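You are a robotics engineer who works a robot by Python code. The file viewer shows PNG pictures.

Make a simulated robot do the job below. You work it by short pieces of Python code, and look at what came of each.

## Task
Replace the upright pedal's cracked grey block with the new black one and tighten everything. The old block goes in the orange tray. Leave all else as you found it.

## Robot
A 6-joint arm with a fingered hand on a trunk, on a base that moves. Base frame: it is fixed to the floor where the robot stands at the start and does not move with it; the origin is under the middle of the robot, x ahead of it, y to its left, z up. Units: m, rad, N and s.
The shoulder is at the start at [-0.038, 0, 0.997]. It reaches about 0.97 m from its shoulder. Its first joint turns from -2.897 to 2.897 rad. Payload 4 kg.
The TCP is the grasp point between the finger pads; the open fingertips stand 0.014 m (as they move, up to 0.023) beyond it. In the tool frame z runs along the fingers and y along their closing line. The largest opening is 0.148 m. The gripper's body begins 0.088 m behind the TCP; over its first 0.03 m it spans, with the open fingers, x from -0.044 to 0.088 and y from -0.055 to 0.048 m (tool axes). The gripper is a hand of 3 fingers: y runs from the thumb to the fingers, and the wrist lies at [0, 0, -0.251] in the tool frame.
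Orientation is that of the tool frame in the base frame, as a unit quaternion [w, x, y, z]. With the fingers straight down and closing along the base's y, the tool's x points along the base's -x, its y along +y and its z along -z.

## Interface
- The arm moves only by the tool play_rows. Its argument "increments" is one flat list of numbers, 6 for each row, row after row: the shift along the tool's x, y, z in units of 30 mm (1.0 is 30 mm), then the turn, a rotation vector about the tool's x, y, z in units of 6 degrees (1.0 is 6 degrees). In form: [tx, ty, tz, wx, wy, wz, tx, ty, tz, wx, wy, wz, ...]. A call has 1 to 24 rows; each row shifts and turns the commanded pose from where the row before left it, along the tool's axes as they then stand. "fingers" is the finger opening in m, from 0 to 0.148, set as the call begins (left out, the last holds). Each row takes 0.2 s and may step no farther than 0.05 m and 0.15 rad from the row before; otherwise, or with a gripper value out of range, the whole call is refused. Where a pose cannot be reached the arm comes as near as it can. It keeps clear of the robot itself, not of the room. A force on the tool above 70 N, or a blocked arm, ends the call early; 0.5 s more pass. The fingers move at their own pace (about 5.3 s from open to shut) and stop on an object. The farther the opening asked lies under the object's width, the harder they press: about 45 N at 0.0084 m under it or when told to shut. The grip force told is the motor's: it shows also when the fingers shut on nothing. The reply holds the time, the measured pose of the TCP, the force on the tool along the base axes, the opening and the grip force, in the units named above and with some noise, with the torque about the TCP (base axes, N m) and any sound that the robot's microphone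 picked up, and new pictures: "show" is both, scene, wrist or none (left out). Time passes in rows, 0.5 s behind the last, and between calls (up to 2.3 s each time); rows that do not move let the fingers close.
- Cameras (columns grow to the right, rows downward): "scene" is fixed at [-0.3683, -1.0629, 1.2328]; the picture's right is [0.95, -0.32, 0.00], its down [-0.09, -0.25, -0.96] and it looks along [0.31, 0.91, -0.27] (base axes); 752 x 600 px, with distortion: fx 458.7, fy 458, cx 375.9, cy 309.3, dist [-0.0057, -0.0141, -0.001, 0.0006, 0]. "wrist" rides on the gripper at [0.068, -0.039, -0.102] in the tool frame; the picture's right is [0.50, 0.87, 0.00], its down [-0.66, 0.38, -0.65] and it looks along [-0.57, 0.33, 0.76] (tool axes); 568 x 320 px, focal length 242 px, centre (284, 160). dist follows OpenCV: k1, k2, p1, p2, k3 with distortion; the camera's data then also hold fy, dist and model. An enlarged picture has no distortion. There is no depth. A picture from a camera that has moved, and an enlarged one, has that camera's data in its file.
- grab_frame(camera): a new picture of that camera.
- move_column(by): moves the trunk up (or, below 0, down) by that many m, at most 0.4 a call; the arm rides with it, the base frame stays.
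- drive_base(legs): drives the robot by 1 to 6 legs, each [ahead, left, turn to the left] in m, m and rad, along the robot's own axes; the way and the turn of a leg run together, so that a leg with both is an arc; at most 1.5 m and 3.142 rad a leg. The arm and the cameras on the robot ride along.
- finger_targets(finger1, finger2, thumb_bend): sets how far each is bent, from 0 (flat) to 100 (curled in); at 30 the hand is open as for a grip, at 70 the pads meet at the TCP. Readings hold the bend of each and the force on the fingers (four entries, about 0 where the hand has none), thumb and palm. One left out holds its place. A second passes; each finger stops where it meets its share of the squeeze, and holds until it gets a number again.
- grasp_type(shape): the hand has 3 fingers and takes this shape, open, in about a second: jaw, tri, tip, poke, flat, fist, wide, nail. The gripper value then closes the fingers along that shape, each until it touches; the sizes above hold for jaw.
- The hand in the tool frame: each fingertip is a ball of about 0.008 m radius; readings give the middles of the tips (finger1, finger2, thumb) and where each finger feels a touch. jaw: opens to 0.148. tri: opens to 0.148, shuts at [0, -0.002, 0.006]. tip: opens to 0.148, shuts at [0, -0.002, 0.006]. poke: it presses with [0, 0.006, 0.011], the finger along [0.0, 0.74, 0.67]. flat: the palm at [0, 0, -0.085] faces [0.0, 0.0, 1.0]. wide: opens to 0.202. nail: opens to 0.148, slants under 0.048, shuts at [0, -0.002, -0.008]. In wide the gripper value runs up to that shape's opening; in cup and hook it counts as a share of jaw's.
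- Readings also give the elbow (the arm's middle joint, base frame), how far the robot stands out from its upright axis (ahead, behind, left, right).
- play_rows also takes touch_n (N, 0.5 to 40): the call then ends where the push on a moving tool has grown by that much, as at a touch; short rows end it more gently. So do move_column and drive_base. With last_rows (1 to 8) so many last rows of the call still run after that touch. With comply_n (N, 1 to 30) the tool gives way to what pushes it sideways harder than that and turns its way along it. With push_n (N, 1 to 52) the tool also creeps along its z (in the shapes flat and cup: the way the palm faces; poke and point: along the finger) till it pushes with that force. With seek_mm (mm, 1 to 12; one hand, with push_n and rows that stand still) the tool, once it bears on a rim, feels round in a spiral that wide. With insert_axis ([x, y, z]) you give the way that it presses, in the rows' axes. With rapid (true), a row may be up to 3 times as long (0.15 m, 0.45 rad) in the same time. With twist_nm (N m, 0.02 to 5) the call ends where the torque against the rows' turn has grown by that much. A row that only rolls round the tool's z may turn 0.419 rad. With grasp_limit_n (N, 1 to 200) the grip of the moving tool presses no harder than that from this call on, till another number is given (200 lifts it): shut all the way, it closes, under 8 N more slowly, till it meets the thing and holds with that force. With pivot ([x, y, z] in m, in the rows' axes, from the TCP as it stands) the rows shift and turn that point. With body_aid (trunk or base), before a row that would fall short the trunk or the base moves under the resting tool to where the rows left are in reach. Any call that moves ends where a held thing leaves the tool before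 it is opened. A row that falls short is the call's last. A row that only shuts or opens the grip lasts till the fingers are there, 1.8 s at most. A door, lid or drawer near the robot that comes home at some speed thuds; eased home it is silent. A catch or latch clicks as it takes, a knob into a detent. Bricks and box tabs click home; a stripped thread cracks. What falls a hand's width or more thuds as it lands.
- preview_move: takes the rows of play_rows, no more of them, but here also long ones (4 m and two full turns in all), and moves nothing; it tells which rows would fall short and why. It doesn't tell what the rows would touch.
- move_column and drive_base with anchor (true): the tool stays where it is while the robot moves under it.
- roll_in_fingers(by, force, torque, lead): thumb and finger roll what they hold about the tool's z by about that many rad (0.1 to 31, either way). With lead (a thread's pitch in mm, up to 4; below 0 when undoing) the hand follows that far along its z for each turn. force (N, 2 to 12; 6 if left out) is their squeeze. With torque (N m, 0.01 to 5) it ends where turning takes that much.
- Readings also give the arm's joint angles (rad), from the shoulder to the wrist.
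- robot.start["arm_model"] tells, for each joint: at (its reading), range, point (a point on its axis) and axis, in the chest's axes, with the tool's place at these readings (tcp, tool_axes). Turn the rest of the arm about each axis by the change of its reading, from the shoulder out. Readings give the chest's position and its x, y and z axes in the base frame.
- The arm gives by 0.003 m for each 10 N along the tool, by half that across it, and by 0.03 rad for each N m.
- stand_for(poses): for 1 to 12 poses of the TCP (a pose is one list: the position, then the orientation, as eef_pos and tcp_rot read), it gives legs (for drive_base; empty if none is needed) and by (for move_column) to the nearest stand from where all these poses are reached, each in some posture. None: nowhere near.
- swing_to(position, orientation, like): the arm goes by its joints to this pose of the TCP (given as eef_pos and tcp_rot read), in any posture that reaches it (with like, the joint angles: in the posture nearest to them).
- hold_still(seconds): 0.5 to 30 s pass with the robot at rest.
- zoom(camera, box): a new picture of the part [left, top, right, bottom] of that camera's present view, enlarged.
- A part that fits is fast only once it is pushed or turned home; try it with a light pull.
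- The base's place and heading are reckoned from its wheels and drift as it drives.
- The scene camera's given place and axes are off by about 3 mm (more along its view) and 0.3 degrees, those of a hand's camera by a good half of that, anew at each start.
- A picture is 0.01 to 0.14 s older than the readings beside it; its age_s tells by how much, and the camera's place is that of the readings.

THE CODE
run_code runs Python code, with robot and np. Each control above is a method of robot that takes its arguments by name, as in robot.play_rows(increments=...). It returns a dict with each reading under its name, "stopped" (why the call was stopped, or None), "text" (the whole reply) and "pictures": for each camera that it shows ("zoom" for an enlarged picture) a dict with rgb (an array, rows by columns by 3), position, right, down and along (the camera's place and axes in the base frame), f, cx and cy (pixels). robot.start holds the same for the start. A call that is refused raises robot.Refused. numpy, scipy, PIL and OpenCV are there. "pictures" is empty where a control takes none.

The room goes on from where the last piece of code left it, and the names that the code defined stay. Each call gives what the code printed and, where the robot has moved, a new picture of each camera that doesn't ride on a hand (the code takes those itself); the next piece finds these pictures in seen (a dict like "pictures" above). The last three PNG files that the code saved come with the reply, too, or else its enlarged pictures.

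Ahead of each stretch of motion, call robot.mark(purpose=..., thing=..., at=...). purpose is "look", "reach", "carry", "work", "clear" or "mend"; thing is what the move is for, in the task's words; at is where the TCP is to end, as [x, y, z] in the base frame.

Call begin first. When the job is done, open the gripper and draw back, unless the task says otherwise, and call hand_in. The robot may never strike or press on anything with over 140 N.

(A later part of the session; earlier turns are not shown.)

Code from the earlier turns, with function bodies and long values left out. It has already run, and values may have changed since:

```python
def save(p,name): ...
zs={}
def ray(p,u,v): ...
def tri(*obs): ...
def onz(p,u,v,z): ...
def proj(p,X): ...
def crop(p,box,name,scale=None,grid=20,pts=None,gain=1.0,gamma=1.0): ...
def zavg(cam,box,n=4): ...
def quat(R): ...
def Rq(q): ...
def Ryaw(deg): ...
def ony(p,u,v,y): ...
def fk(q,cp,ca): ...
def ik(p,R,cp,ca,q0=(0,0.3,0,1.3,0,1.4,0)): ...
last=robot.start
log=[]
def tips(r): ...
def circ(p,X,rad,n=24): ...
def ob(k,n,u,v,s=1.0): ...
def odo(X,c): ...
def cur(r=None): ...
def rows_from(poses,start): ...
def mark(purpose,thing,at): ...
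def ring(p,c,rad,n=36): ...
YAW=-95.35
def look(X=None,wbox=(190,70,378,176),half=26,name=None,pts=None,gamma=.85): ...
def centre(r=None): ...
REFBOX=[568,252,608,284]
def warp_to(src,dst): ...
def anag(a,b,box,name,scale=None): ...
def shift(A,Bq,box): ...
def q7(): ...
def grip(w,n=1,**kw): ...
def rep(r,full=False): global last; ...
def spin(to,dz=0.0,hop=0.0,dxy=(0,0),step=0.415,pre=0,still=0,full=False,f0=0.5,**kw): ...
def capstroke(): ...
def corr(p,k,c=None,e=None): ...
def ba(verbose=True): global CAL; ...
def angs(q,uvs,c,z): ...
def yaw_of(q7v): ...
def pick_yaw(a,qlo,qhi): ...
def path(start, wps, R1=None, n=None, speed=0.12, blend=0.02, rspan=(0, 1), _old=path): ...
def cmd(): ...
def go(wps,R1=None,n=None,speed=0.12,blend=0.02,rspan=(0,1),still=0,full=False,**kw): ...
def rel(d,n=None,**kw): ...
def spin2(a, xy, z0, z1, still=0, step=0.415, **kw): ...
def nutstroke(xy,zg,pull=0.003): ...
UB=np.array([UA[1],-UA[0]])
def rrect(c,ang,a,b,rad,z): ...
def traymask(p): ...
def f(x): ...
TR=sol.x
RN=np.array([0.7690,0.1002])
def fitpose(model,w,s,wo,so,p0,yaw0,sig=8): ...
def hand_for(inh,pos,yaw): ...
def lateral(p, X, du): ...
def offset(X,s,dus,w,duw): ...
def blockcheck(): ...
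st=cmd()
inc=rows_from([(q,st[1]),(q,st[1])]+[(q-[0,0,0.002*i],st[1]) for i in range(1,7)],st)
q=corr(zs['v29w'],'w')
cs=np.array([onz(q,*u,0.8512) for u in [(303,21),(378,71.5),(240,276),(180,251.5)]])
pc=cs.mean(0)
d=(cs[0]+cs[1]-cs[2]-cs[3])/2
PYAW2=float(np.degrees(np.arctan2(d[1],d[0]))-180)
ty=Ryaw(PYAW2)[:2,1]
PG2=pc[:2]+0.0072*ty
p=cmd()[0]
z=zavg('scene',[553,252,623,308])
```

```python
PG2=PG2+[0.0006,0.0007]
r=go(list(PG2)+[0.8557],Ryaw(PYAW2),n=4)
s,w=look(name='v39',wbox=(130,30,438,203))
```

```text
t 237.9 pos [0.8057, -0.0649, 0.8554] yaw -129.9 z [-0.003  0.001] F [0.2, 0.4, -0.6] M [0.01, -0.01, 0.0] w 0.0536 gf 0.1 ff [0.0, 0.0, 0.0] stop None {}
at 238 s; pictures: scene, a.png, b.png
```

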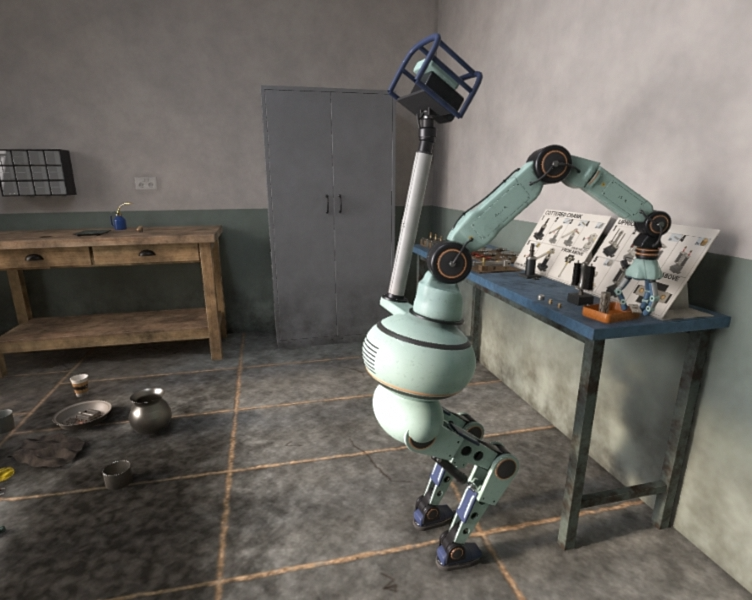

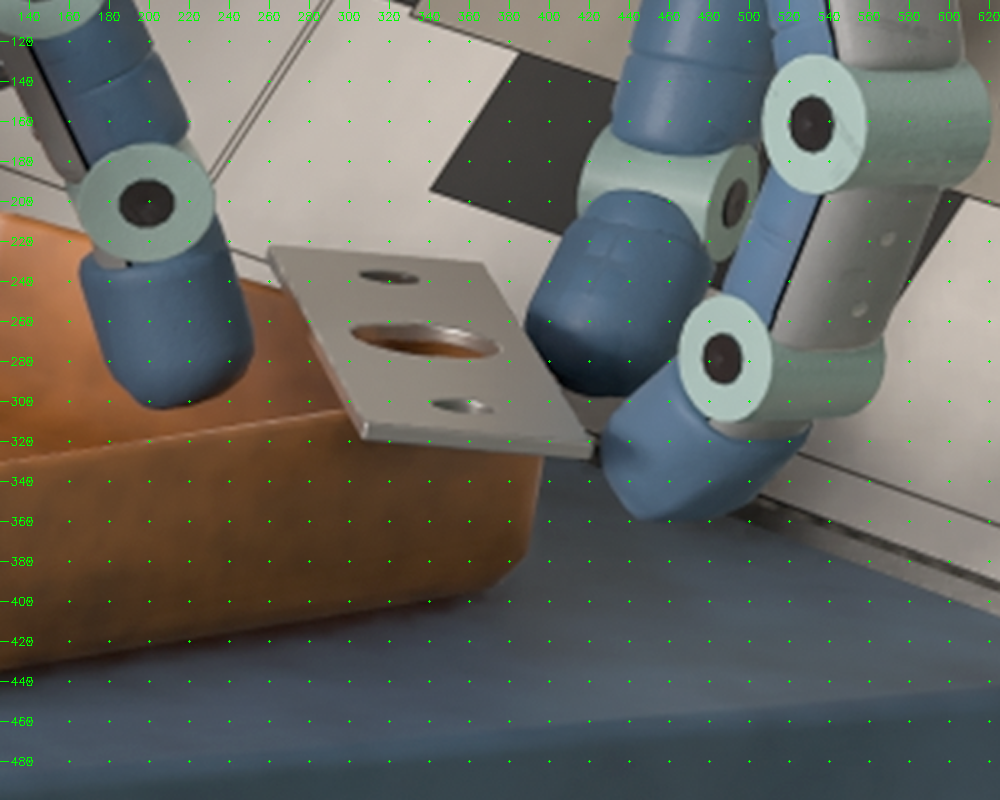

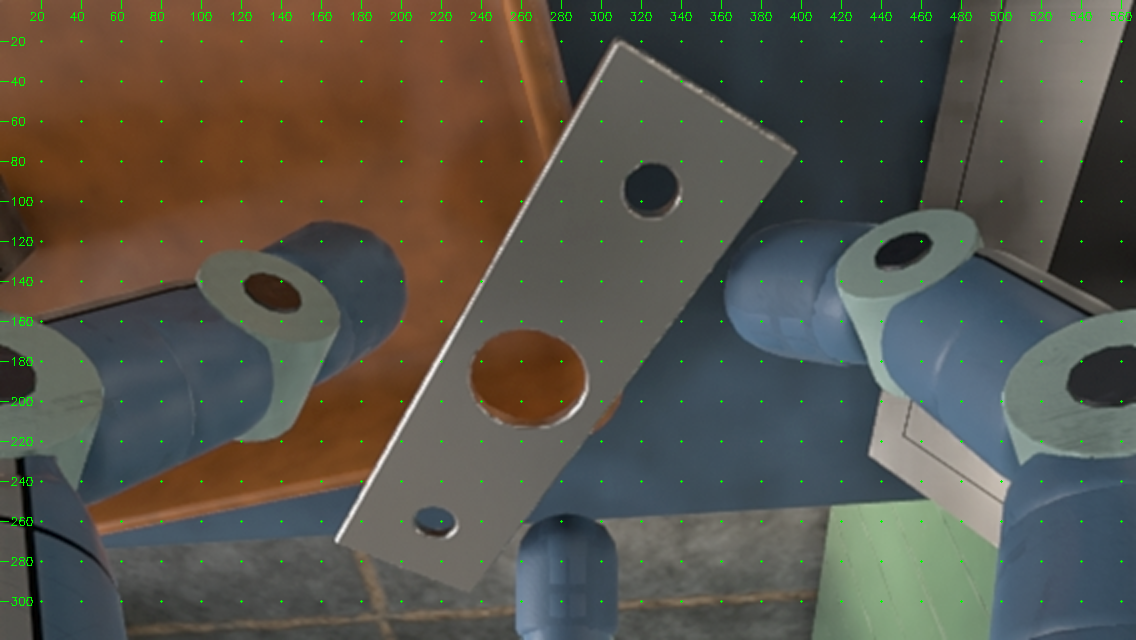

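```python
grip(0.030,grasp_limit_n=8);centre()
PG3=np.array([0.7721,0.1331])+UB*0.0080
if last['grip_force']>5 and min(last['finger forces'][i] for i in (0,1,4))>2:
    mark('carry',"the pedal's top plate",list(PG3)+[0.9585])
    p=cmd()[0]
    r=go([[p[0],p[1],0.94],[p[0]-0.003,p[1]+0.02,1.003],list(PG3)+[1.003],list(PG3)+[0.972]],YAW,n=17,blend=0.03);centre()
s,w=look(name='v40',wbox=(130,30,438,203))
```

```text
t 239.4 pos [0.8062, -0.0648, 0.8549] yaw -129.9 z [-0.003  0.001] F [-0.4, 0.3, 1.2] M [-0.04, -0.02, -0.04] w 0.0287 gf 5.1 ff [1.0, 0.9, 0.2] stop None {'mean force': [0.13, 0.01, -0.01], 'touch': [[0.0077, 0.0021, 0.0056], [-0.0073, 0.0029, 0.0059], None]}
tips [[0.0126, 0.0071, 0.0017], [-0.014, 0.0076, 0.002], [0.0001, -0.0175, 0.0037]] centre(tool) [-0.0009 -0.0015] rad 0.016 world [ 0.8045 -0.0645  0.8524]
at 239 s; pictures: scene, a.png, b.png
```

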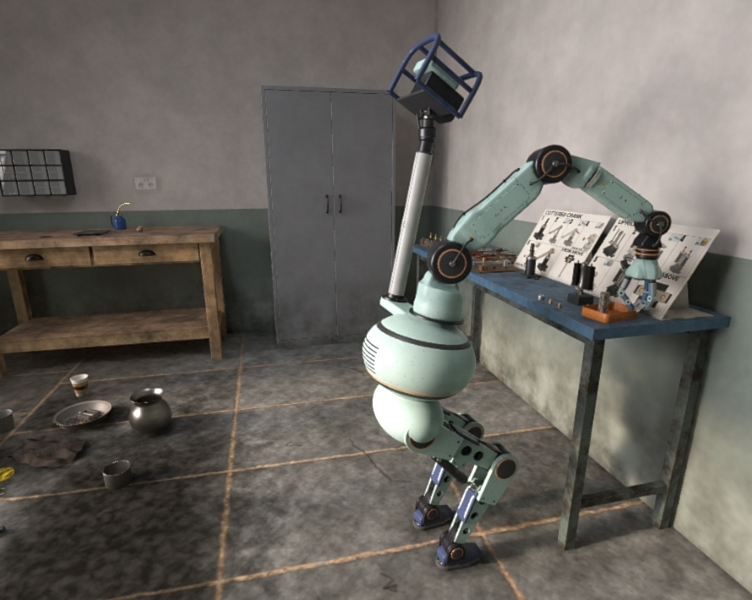

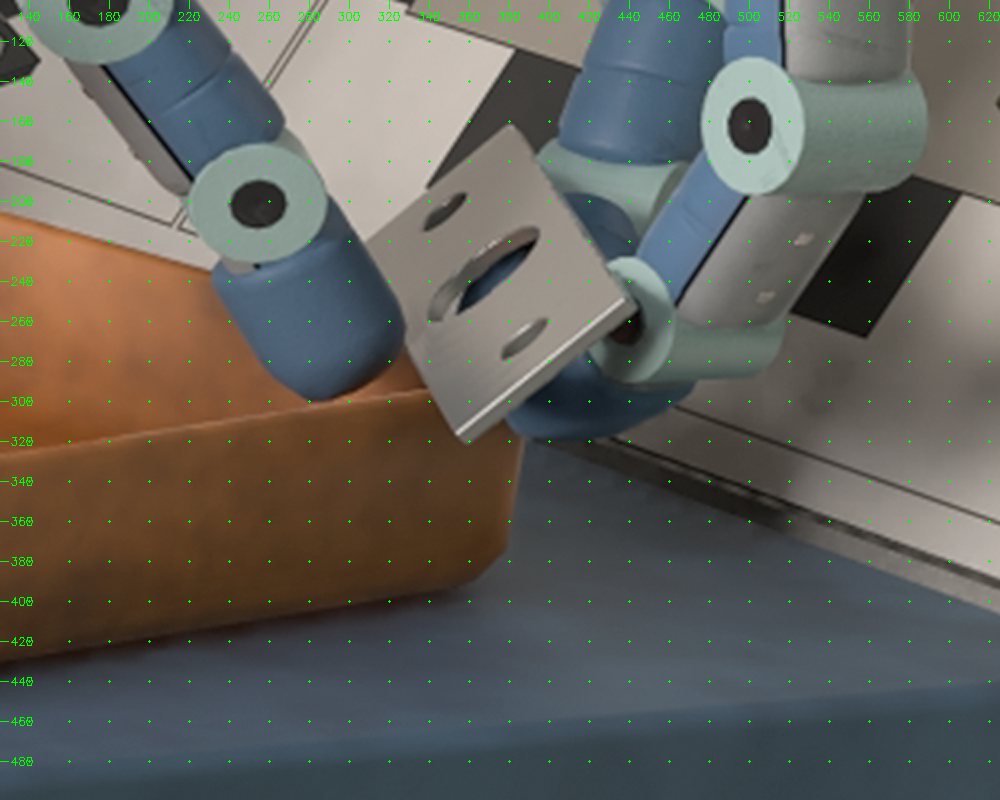

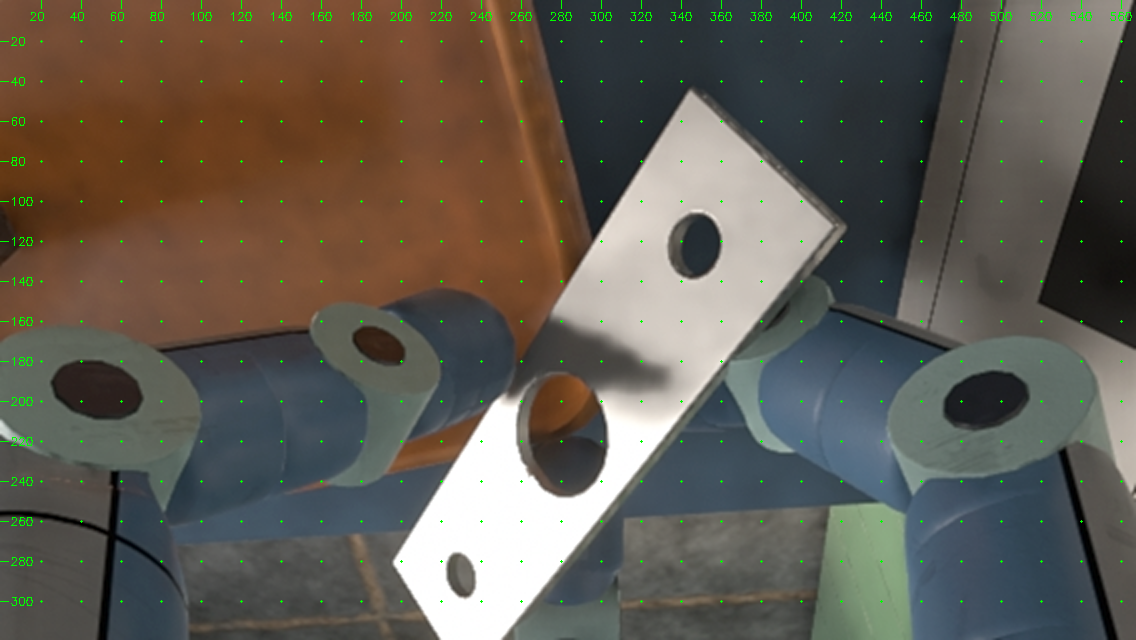

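```python
PL,PW=0.0457,0.0129
PM=dict(ft=(-PW,PL,0),ff=(PW,PL,0),nf=(PW,-PL,0),nt=(-PW,-PL,0),hf=(0,0.033,0),hc=(0,0,0),hn=(0,-0.033,0))
pp,pR=fitpose(PM,w,s,dict(ft=(345.5,44),ff=(418.5,111),nt=(196,280.5),hf=(347,122),hc=(281,216.5),hn=(230,287)),dict(nt=(353,317),nf=(438,247),ff=(380,162),hf=(348,205),hn=(388,268.5),hc=(367.5,236)),[0.805,-0.065,0.86],-40)
p,R=cur()
for k in PM: X=pp+pR@PM[k];print(k,X,R.T@(X-p))
print('normal tool',R.T@pR[:,2])
crop(w,(150,0,450,320),'b.png',scale=3,pts=[proj(w,X) for X in rrect(TR[:2],*TR[2:7])])
z=zavg('scene',[578,285,645,339]);anag(zs['trs'],z,(0,100,752,500),'a.png',1)
z=zavg('scene',[620,290,660,322]);crop(z,(150,100,600,500),'c.png',scale=2)
print(cmd()[0])
```

```text
pos [ 0.8077 -0.0623  0.8635] axis [-0.5978  0.493   0.6321] yaw -39.62 scene off [-7.7563 10.6764] rms 0.74
ft [ 0.8305 -0.0218  0.8536] [ 0.0486 -0.0089  0.0013]
ff [ 0.8431 -0.0322  0.8736] [ 0.0486  0.0073 -0.0187]
nf [ 0.7848 -0.1027  0.8734] [-0.0428  0.0079 -0.0185]
nt [ 0.7723 -0.0923  0.8535] [-0.0428 -0.0084  0.0015]
hf [ 0.8287 -0.0368  0.8636] [ 0.0359 -0.0007 -0.0087]
hc [ 0.8077 -0.0623  0.8635] [ 0.0029 -0.0005 -0.0086]
hn [ 0.7867 -0.0877  0.8635] [-0.0301 -0.0003 -0.0085]
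normal tool [-0.0065 -0.7765 -0.6301]
[ 0.8069 -0.0653  0.8553]
at 239 s; pictures: scene, b.png, a.png, c.png
```

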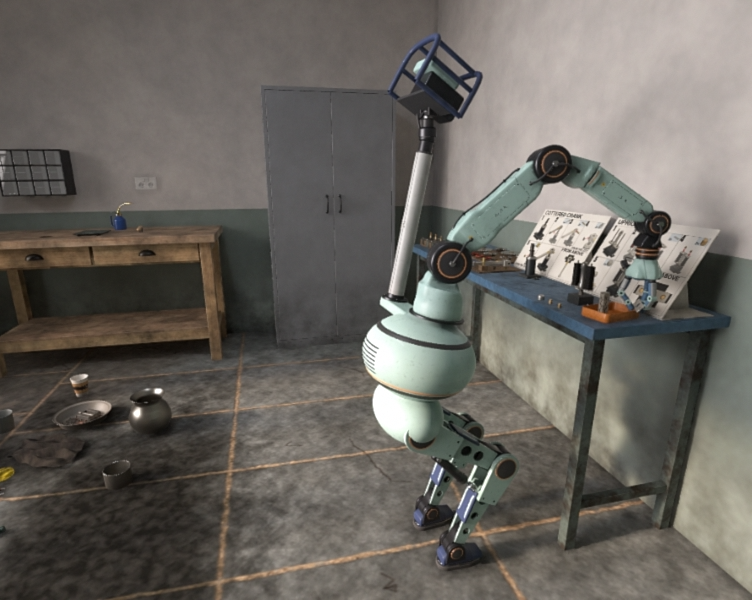

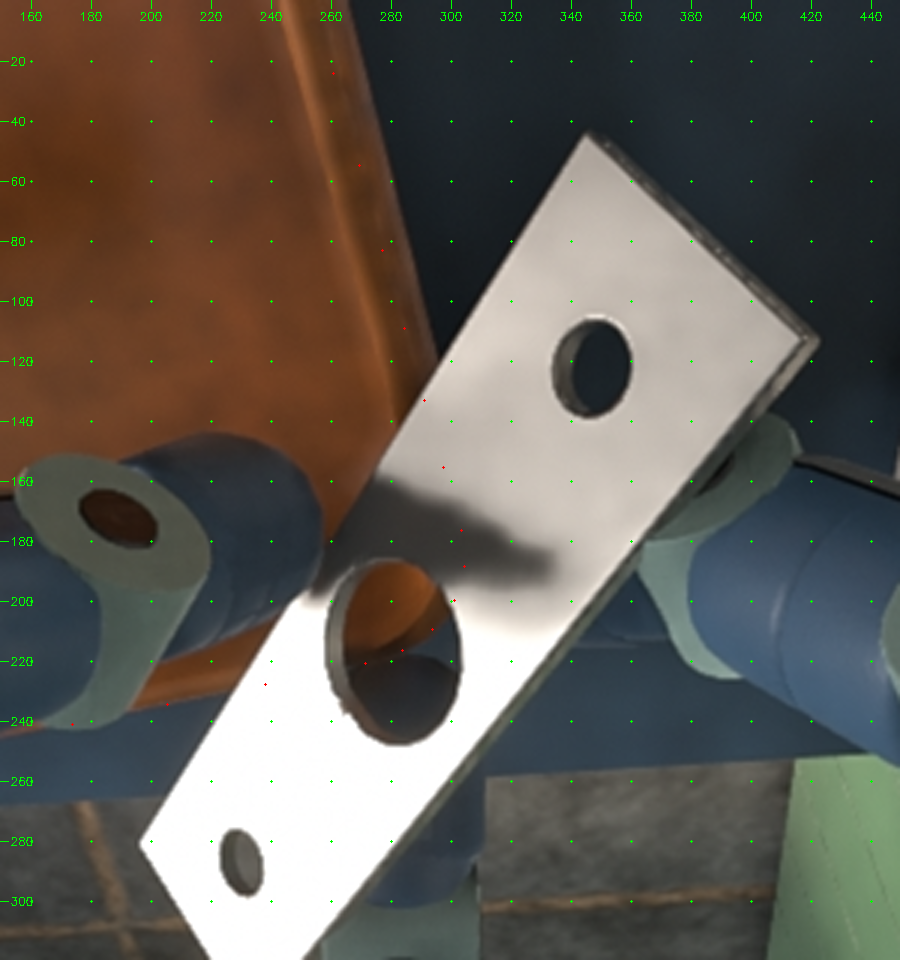

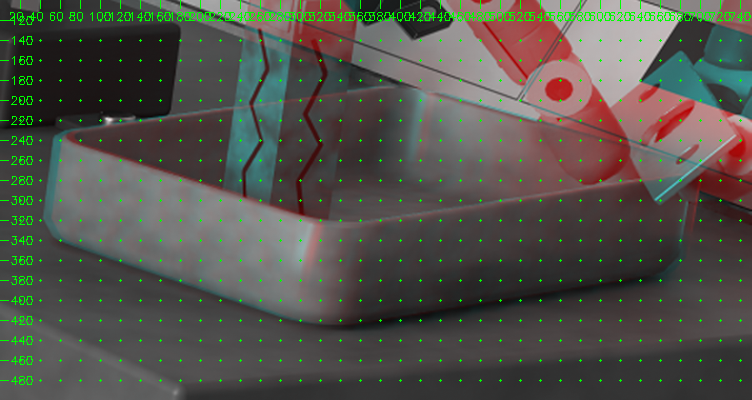

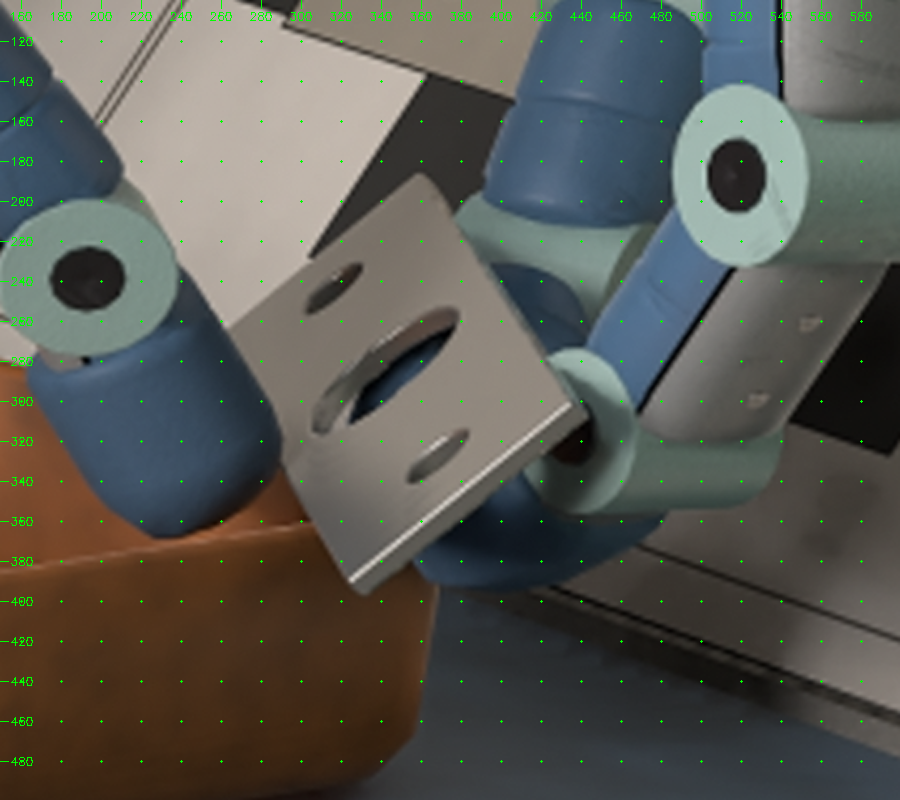

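```python
p=cmd()[0];ty3=np.r_[ty,0];tx3=Ryaw(PYAW2)[:,0];P0=p.copy()
tgt=p-0.014*ty3+0.001*tx3
mark('mend',"the pedal's top plate",tgt)
r=go(tgt,None,n=7,fingers=0.055);centre()
s,w=look(name='v41',wbox=(130,30,438,203),pts=lambda q:[proj(q,X-0.002*ty3) for X in rrect(TR[:2],*TR[2:7])])
```

```text
t 241.1 pos [0.7963, -0.0561, 0.8566] yaw -129.9 z [-0.003  0.001] F [0.5, 0.0, 0.5] M [0.02, -0.03, -0.02] w 0.0544 gf 0.0 ff [0.0, 0.0, 0.1] stop None {}
tips [[0.0309, 0.0179, 0.0061], [-0.0311, 0.0182, 0.0067], [0.0, -0.0354, 0.0059]] centre(tool) [-0.0002  0.0003] rad 0.0357 world [ 0.7964 -0.0564  0.8504]
at 241 s; pictures: scene, a.png, b.png
```

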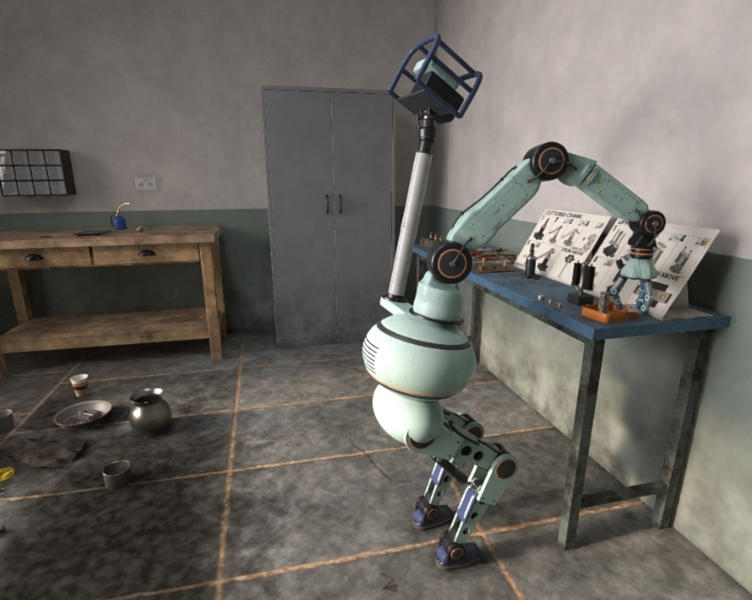

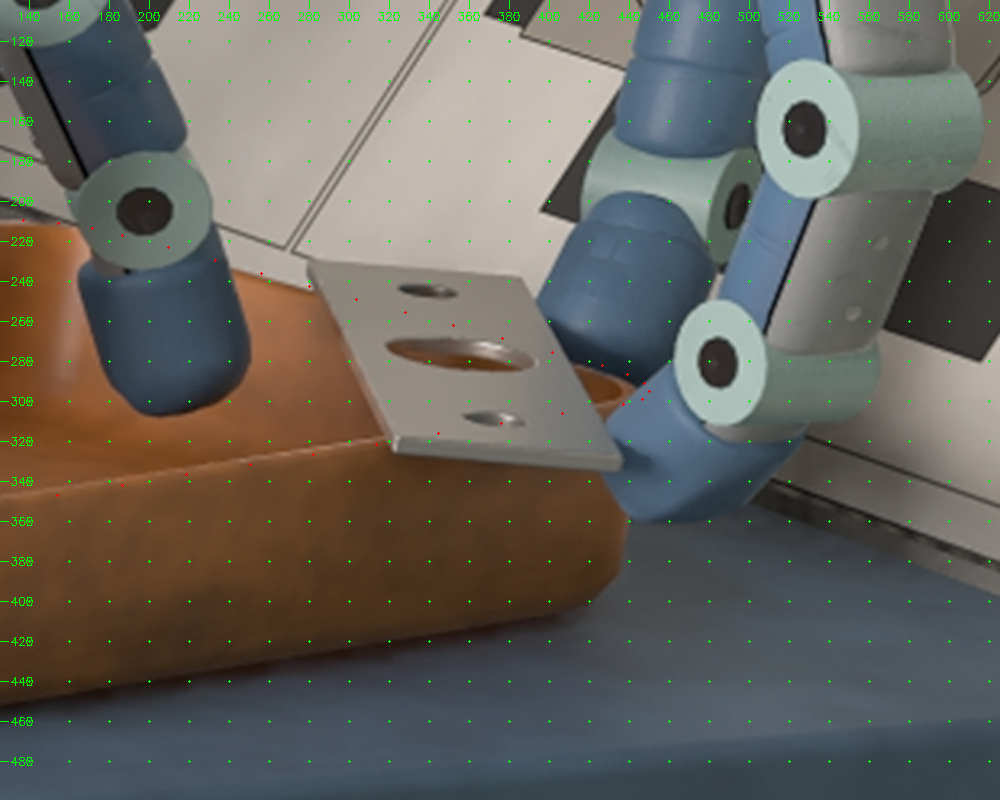

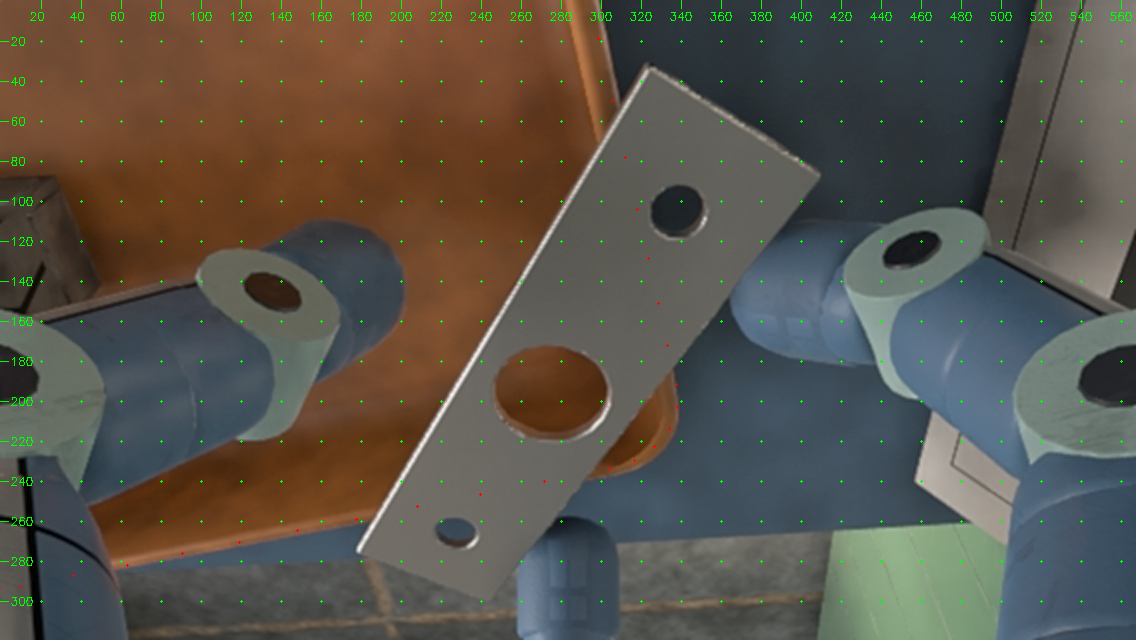

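```python
pp,pR=fitpose(PM,w,s,dict(ft=(324,33),ff=(410,87),nt=(178,275.5),nf=(244,299.5),hf=(339,105.5),hc=(276,196),hn=(228,265.5)),dict(nt=(323,318.5),nf=(436,328),ff=(387,238),ft=(280,229.5),hf=(339,244.5),hn=(372,308.5),hc=(356,276.5)),[0.795,-0.055,0.85],-40)
p,R=cur();print('tool',R.T@(pp-p))
def zat(q,u,v,xy):
    o,d=ray(q,u,v);t=((np.array(xy)-o[:2])@d[:2])/(d[:2]@d[:2]);return (o+t*d)[2]
for nm,t,uv in [('v28',197.6,(243,308)),('v39',237.9,(208,303.5)),('v41',241.1,(207,307))]:
    L=[l for l in log if l['time_s']==t][0];T=tips(L)[2]
    print(nm,'tcp z',L['eef_pos'][2],'thumb bottom',round(zat(corr(zs[nm+'s'],'s'),*uv,T[:2]),4))
print('plate top (scene)',zat(s,323,318.5,(pp+pR@PM['nt'])[:2]),zat(s,387,238,(pp+pR@PM['ff'])[:2]),cmd()[0])
```

```text
pos [ 0.795  -0.0526  0.8548] axis [-0.0005 -0.0069  1.    ] yaw -40.19 scene off [-2.8177 11.9085] rms 0.63
tool [ 0.0019 -0.0032  0.0018]
v28 tcp z 0.8563 thumb bottom 0.8404
v39 tcp z 0.8554 thumb bottom 0.8401
v41 tcp z 0.8566 thumb bottom 0.8403
plate top (scene) 0.8511590679895189 0.8517570727360821 [ 0.7968 -0.0555  0.8553]
at 241 s; pictures: scene
```

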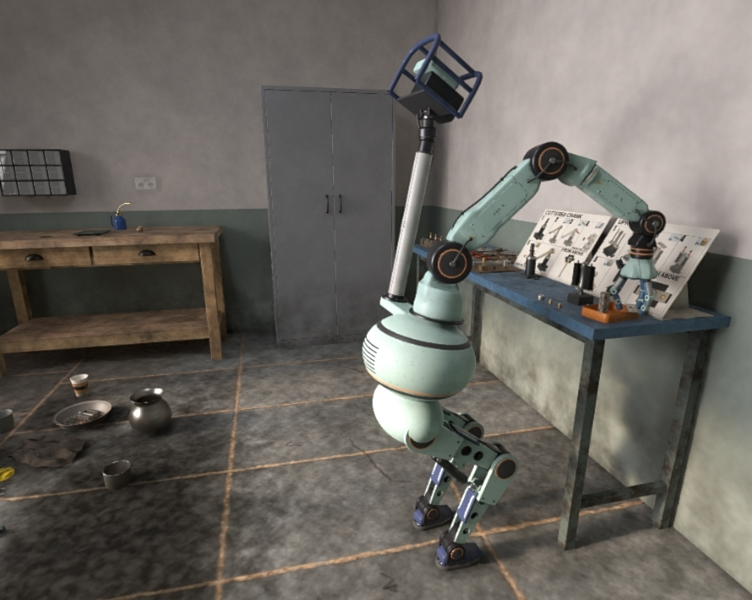

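```python
tgt=cmd()[0]+0.0030*ty3+0.0015*tx3;tgt[2]=0.8580
mark('mend',"the pedal's top plate",tgt)
r=go(tgt,None,n=3,fingers=0.047);centre()
s,w=look(name='v42',wbox=(130,30,438,203))
```

```text
t 242.1 pos [0.7993, -0.0563, 0.8573] yaw -129.9 z [-0.003  0.001] F [0.0, -0.5, 0.1] M [0.02, -0.01, 0.02] w 0.0451 gf 0.0 ff [0.0, 0.0, 0.1] stop None {}
tips [[0.025, 0.015, 0.005], [-0.0252, 0.0144, 0.0042], [-0.0005, -0.0301, 0.0065]] centre(tool) [ 0.0001 -0.0007] rad 0.0294 world [ 0.7988 -0.0558  0.8521]
at 242 s; pictures: scene, a.png, b.png
```

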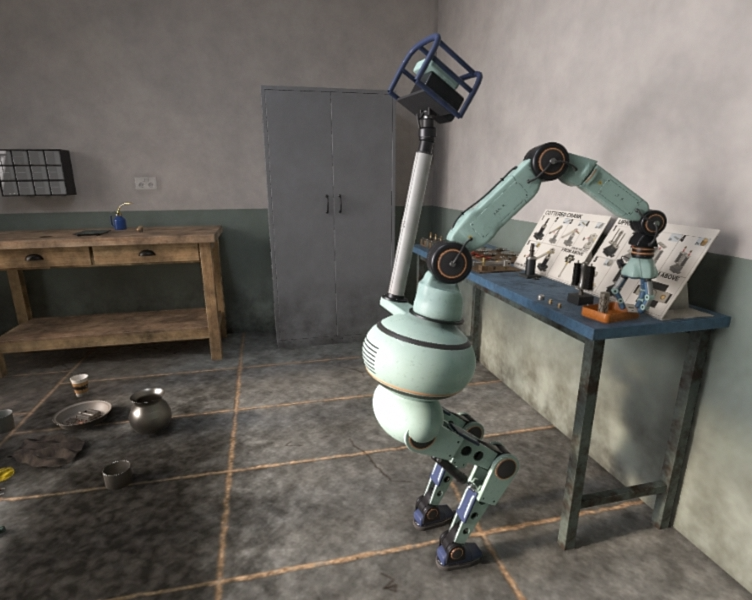

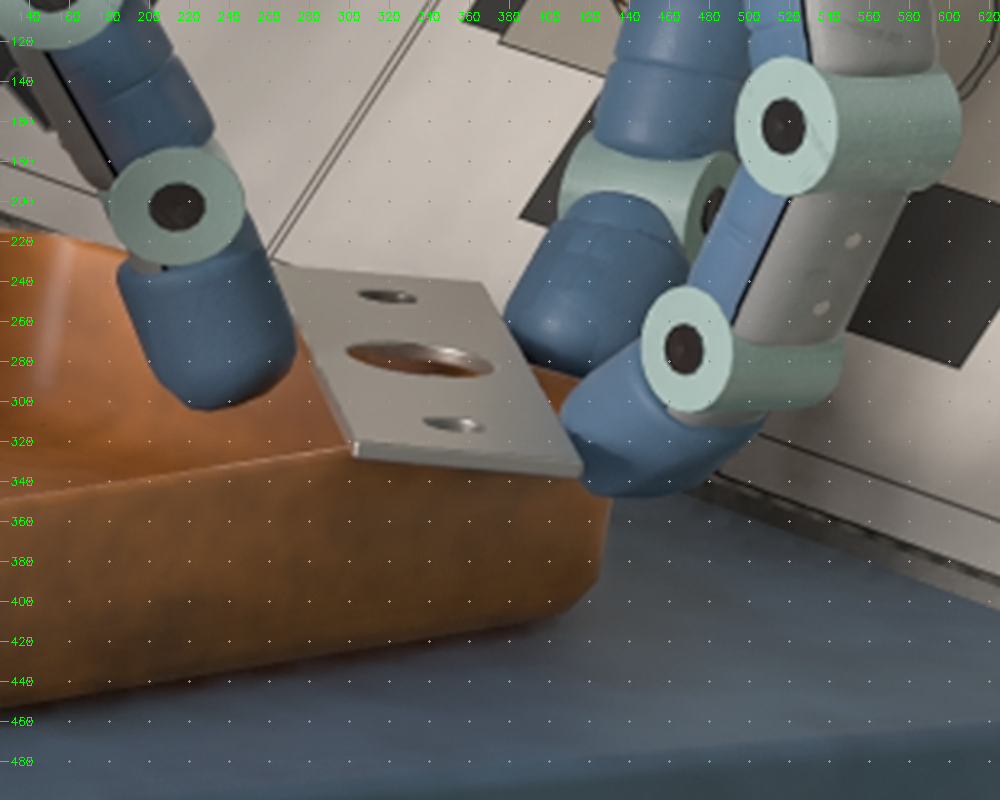

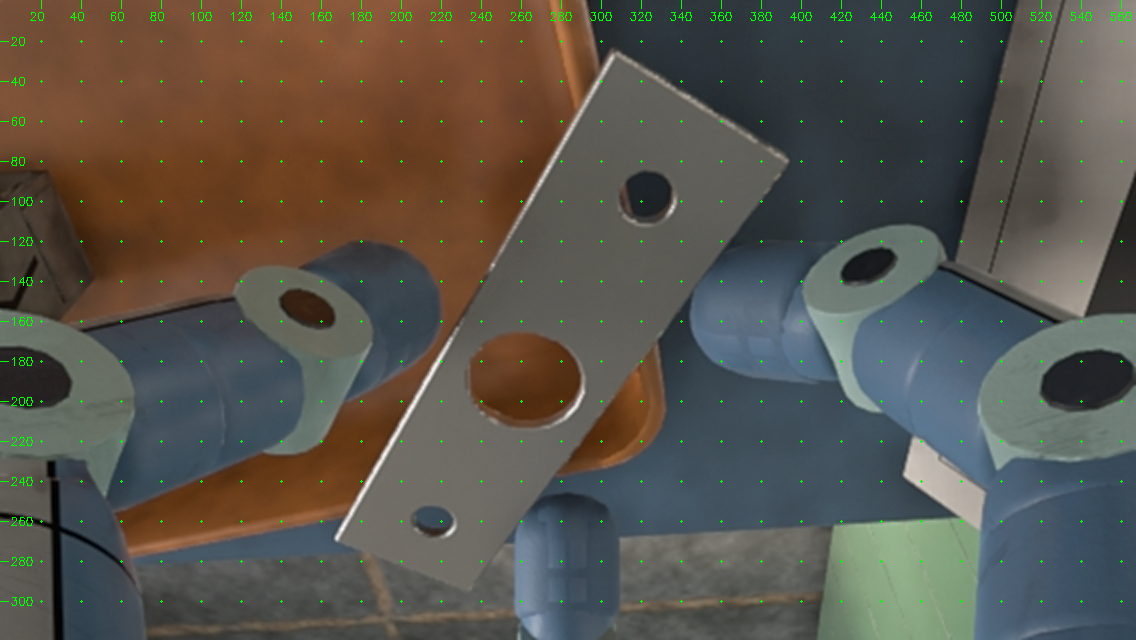

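```python
grip(0.033,grasp_limit_n=6);centre()
s,w=look(name='v43',wbox=(130,30,438,203))
```

```text
t 243.2 pos [0.7994, -0.0564, 0.8572] yaw -129.9 z [-0.003  0.001] F [0.7, -0.3, 0.2] M [0.03, -0.01, 0.03] w 0.036 gf 5.6 ff [2.8, 3.0, 5.4] stop None {'mean force': [0.22, -0.17, -0.34], 'touch': [[0.0183, 0.0062, 0.0036], [-0.0187, 0.007, 0.0039], [0.0002, -0.0204, 0.0061]]}
tips [[0.018, 0.0125, 0.0038], [-0.0197, 0.0133, 0.004], [0.0003, -0.0251, 0.006]] centre(tool) [-0.0012 -0.0014] rad 0.0237 world [ 0.7975 -0.0564  0.8526]
at 243 s; pictures: scene, a.png, b.png
```

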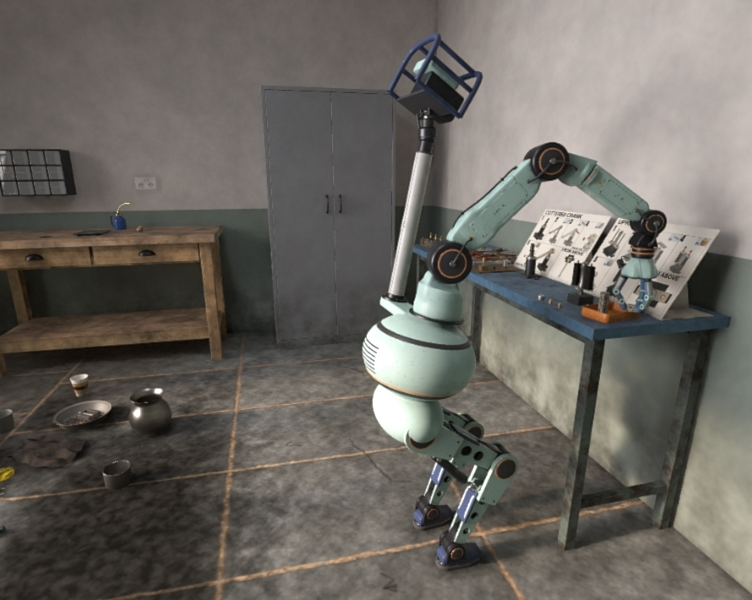

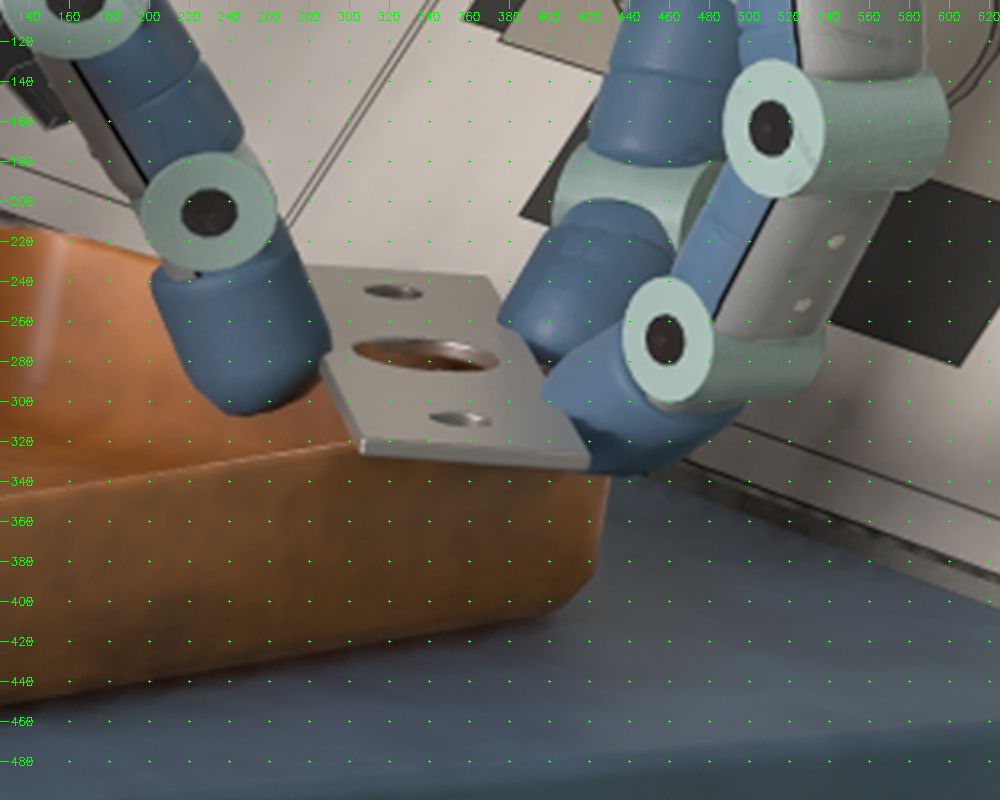

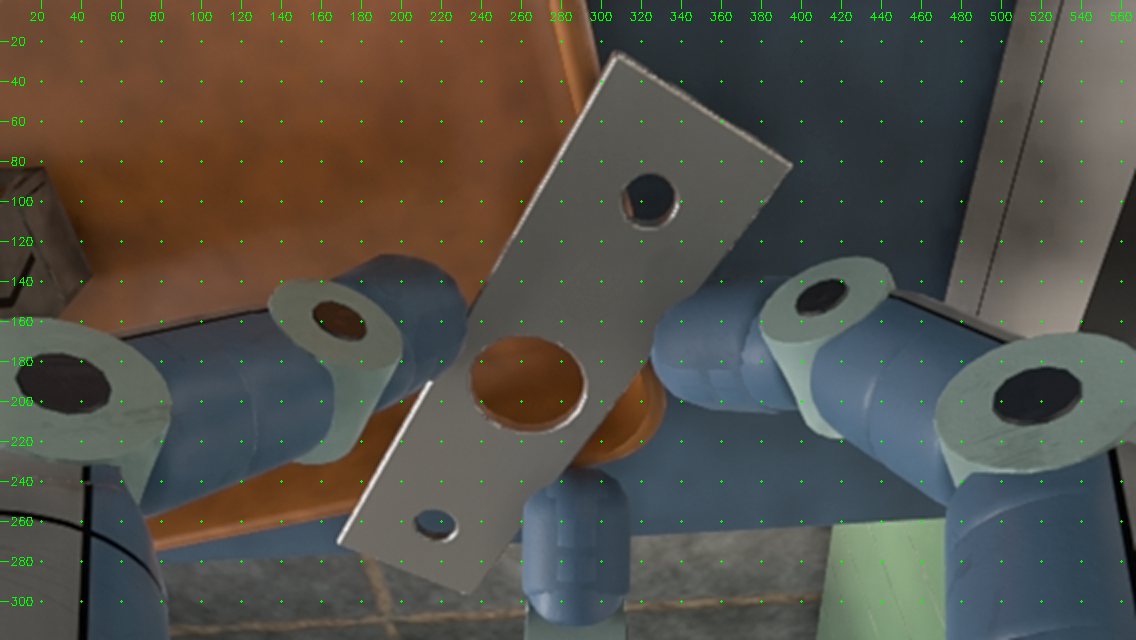

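```python
PG3=np.array([0.7721,0.1331])+UB*0.0072
mark('carry',"the pedal's top plate",list(PG3)+[0.9585])
p=cmd()[0]
r=go([[p[0],p[1],0.94],[p[0]-0.003,p[1]+0.02,1.003],list(PG3)+[1.003],list(PG3)+[0.9725]],Ryaw(YAW),n=17,blend=0.03);centre()
s,w=look(name='v44',wbox=(130,30,438,203))
crop(w,(150,10,420,310),'b.png',scale=3,grid=10)
z=zavg('scene',REFBOX);zs['v44z']=z;crop(z,(130,120,540,300),'a.png',scale=3,grid=10)
```

```text
t 246.9 pos [0.7799, 0.1333, 0.9724] yaw -95.5 z [0.    0.003] F [-0.3, -0.5, 0.0] M [0.03, 0.04, 0.0] w 0.0341 gf 5.8 ff [2.6, 2.3, 4.9] stop None {'touch': [[0.0177, 0.0071, 0.0041], [-0.0179, 0.0064, 0.004], [0.0002, -0.019, 0.0062]]}
tips [[0.018, 0.0125, 0.0038], [-0.0188, 0.0133, 0.0035], [0.0003, -0.0251, 0.006]] centre(tool) [-0.0007 -0.0017] rad 0.0235 world [0.7782 0.1328 0.968 ]
at 247 s; pictures: scene, b.png, a.png
```

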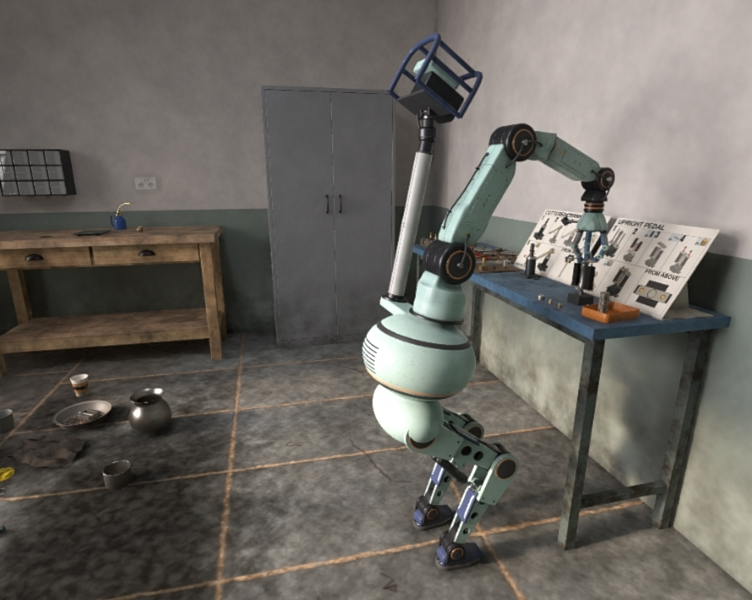

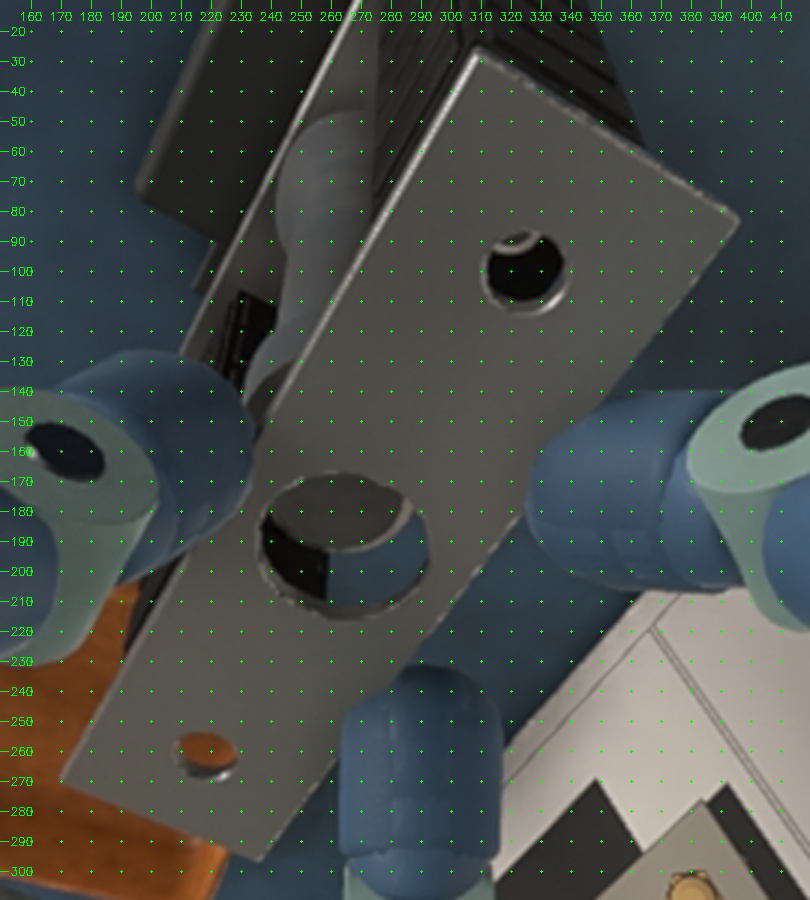

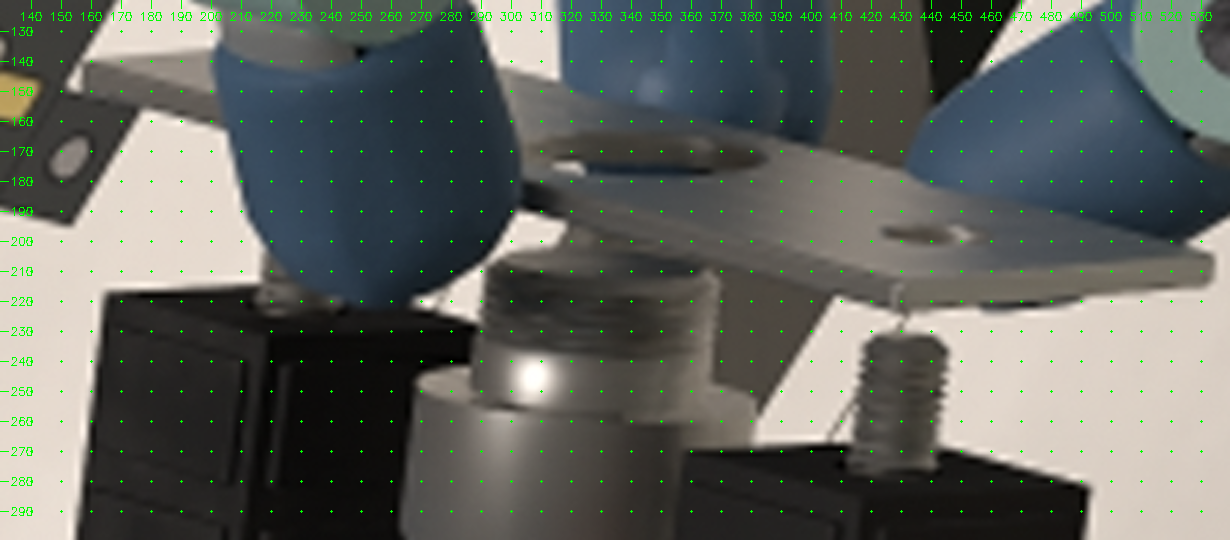

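```python
zp=0.9687
hf=onz(w,324.8,100.3,zp);hc=onz(w,264.3,191.5,zp);hn=onz(w,218,262,zp);print(hf,hc,hn,np.linalg.norm(hf-hn),np.degrees(np.arctan2(*(hf-hn)[1::-1])))
wz=corr(zavg('wrist',(225,70,355,143)),'w')
crop(wz,(160,0,420,320),'b.png',scale=3,gamma=.6,grid=10,pts=ring(wz,hf-[0,0,0.0083],0.0028,18)+ring(wz,hc-[0,0,0.0085],0.0078))
print(cmd()[0],proj(wz,hc+[0.001,0,0])-proj(wz,hc),proj(wz,hc+[0,0.001,0])-proj(wz,hc))
```

```text
[0.7764 0.1651 0.9687] [0.7732 0.1325 0.9687] [0.7701 0.0993 0.9687] 0.06608750097164304 84.57757674740374
[0.7793 0.1326 0.9725] [7.2885 2.7233] [ 3.1009 -6.0136]
at 247 s; pictures: scene, b.png
```

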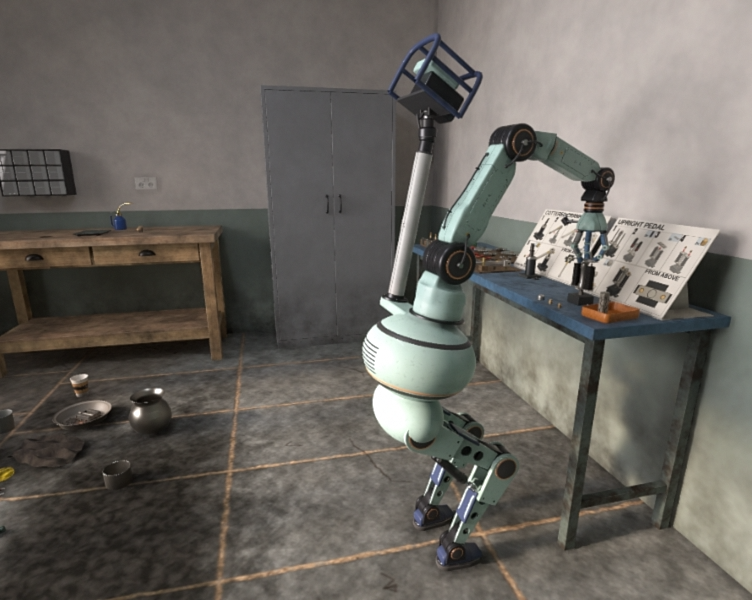

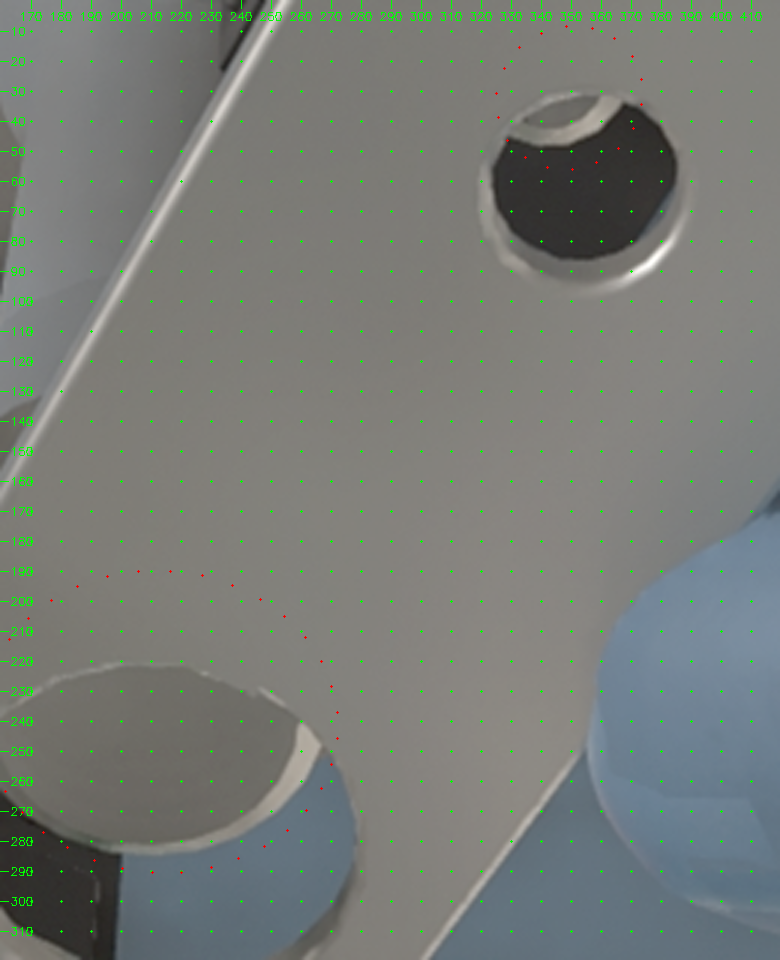

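```python
r=go([0.7787,0.1335,0.9680],None,n=3)
def platecheck():
    w=corr(zavg('wrist',(190,55,380,185)),'w');crop(w,(140,0,420,320),'b.png',scale=3,grid=10,gamma=.7)
    z=zavg('scene',REFBOX);crop(z,(130,140,540,320),'a.png',scale=3,grid=10);return w,z
w,z=platecheck()
```

```text
t 248.0 pos [0.7801, 0.1343, 0.9677] yaw -95.5 z [0.    0.006] F [0.3, 0.5, -0.2] M [0.03, 0.0, 0.01] w 0.0341 gf 6.1 ff [2.5, 2.4, 4.9] stop None {'touch': [[0.0177, 0.007, 0.0039], [-0.0179, 0.0075, 0.0039], [-0.0001, -0.0189, 0.0059]]}
at 248 s; pictures: scene, b.png, a.png
```

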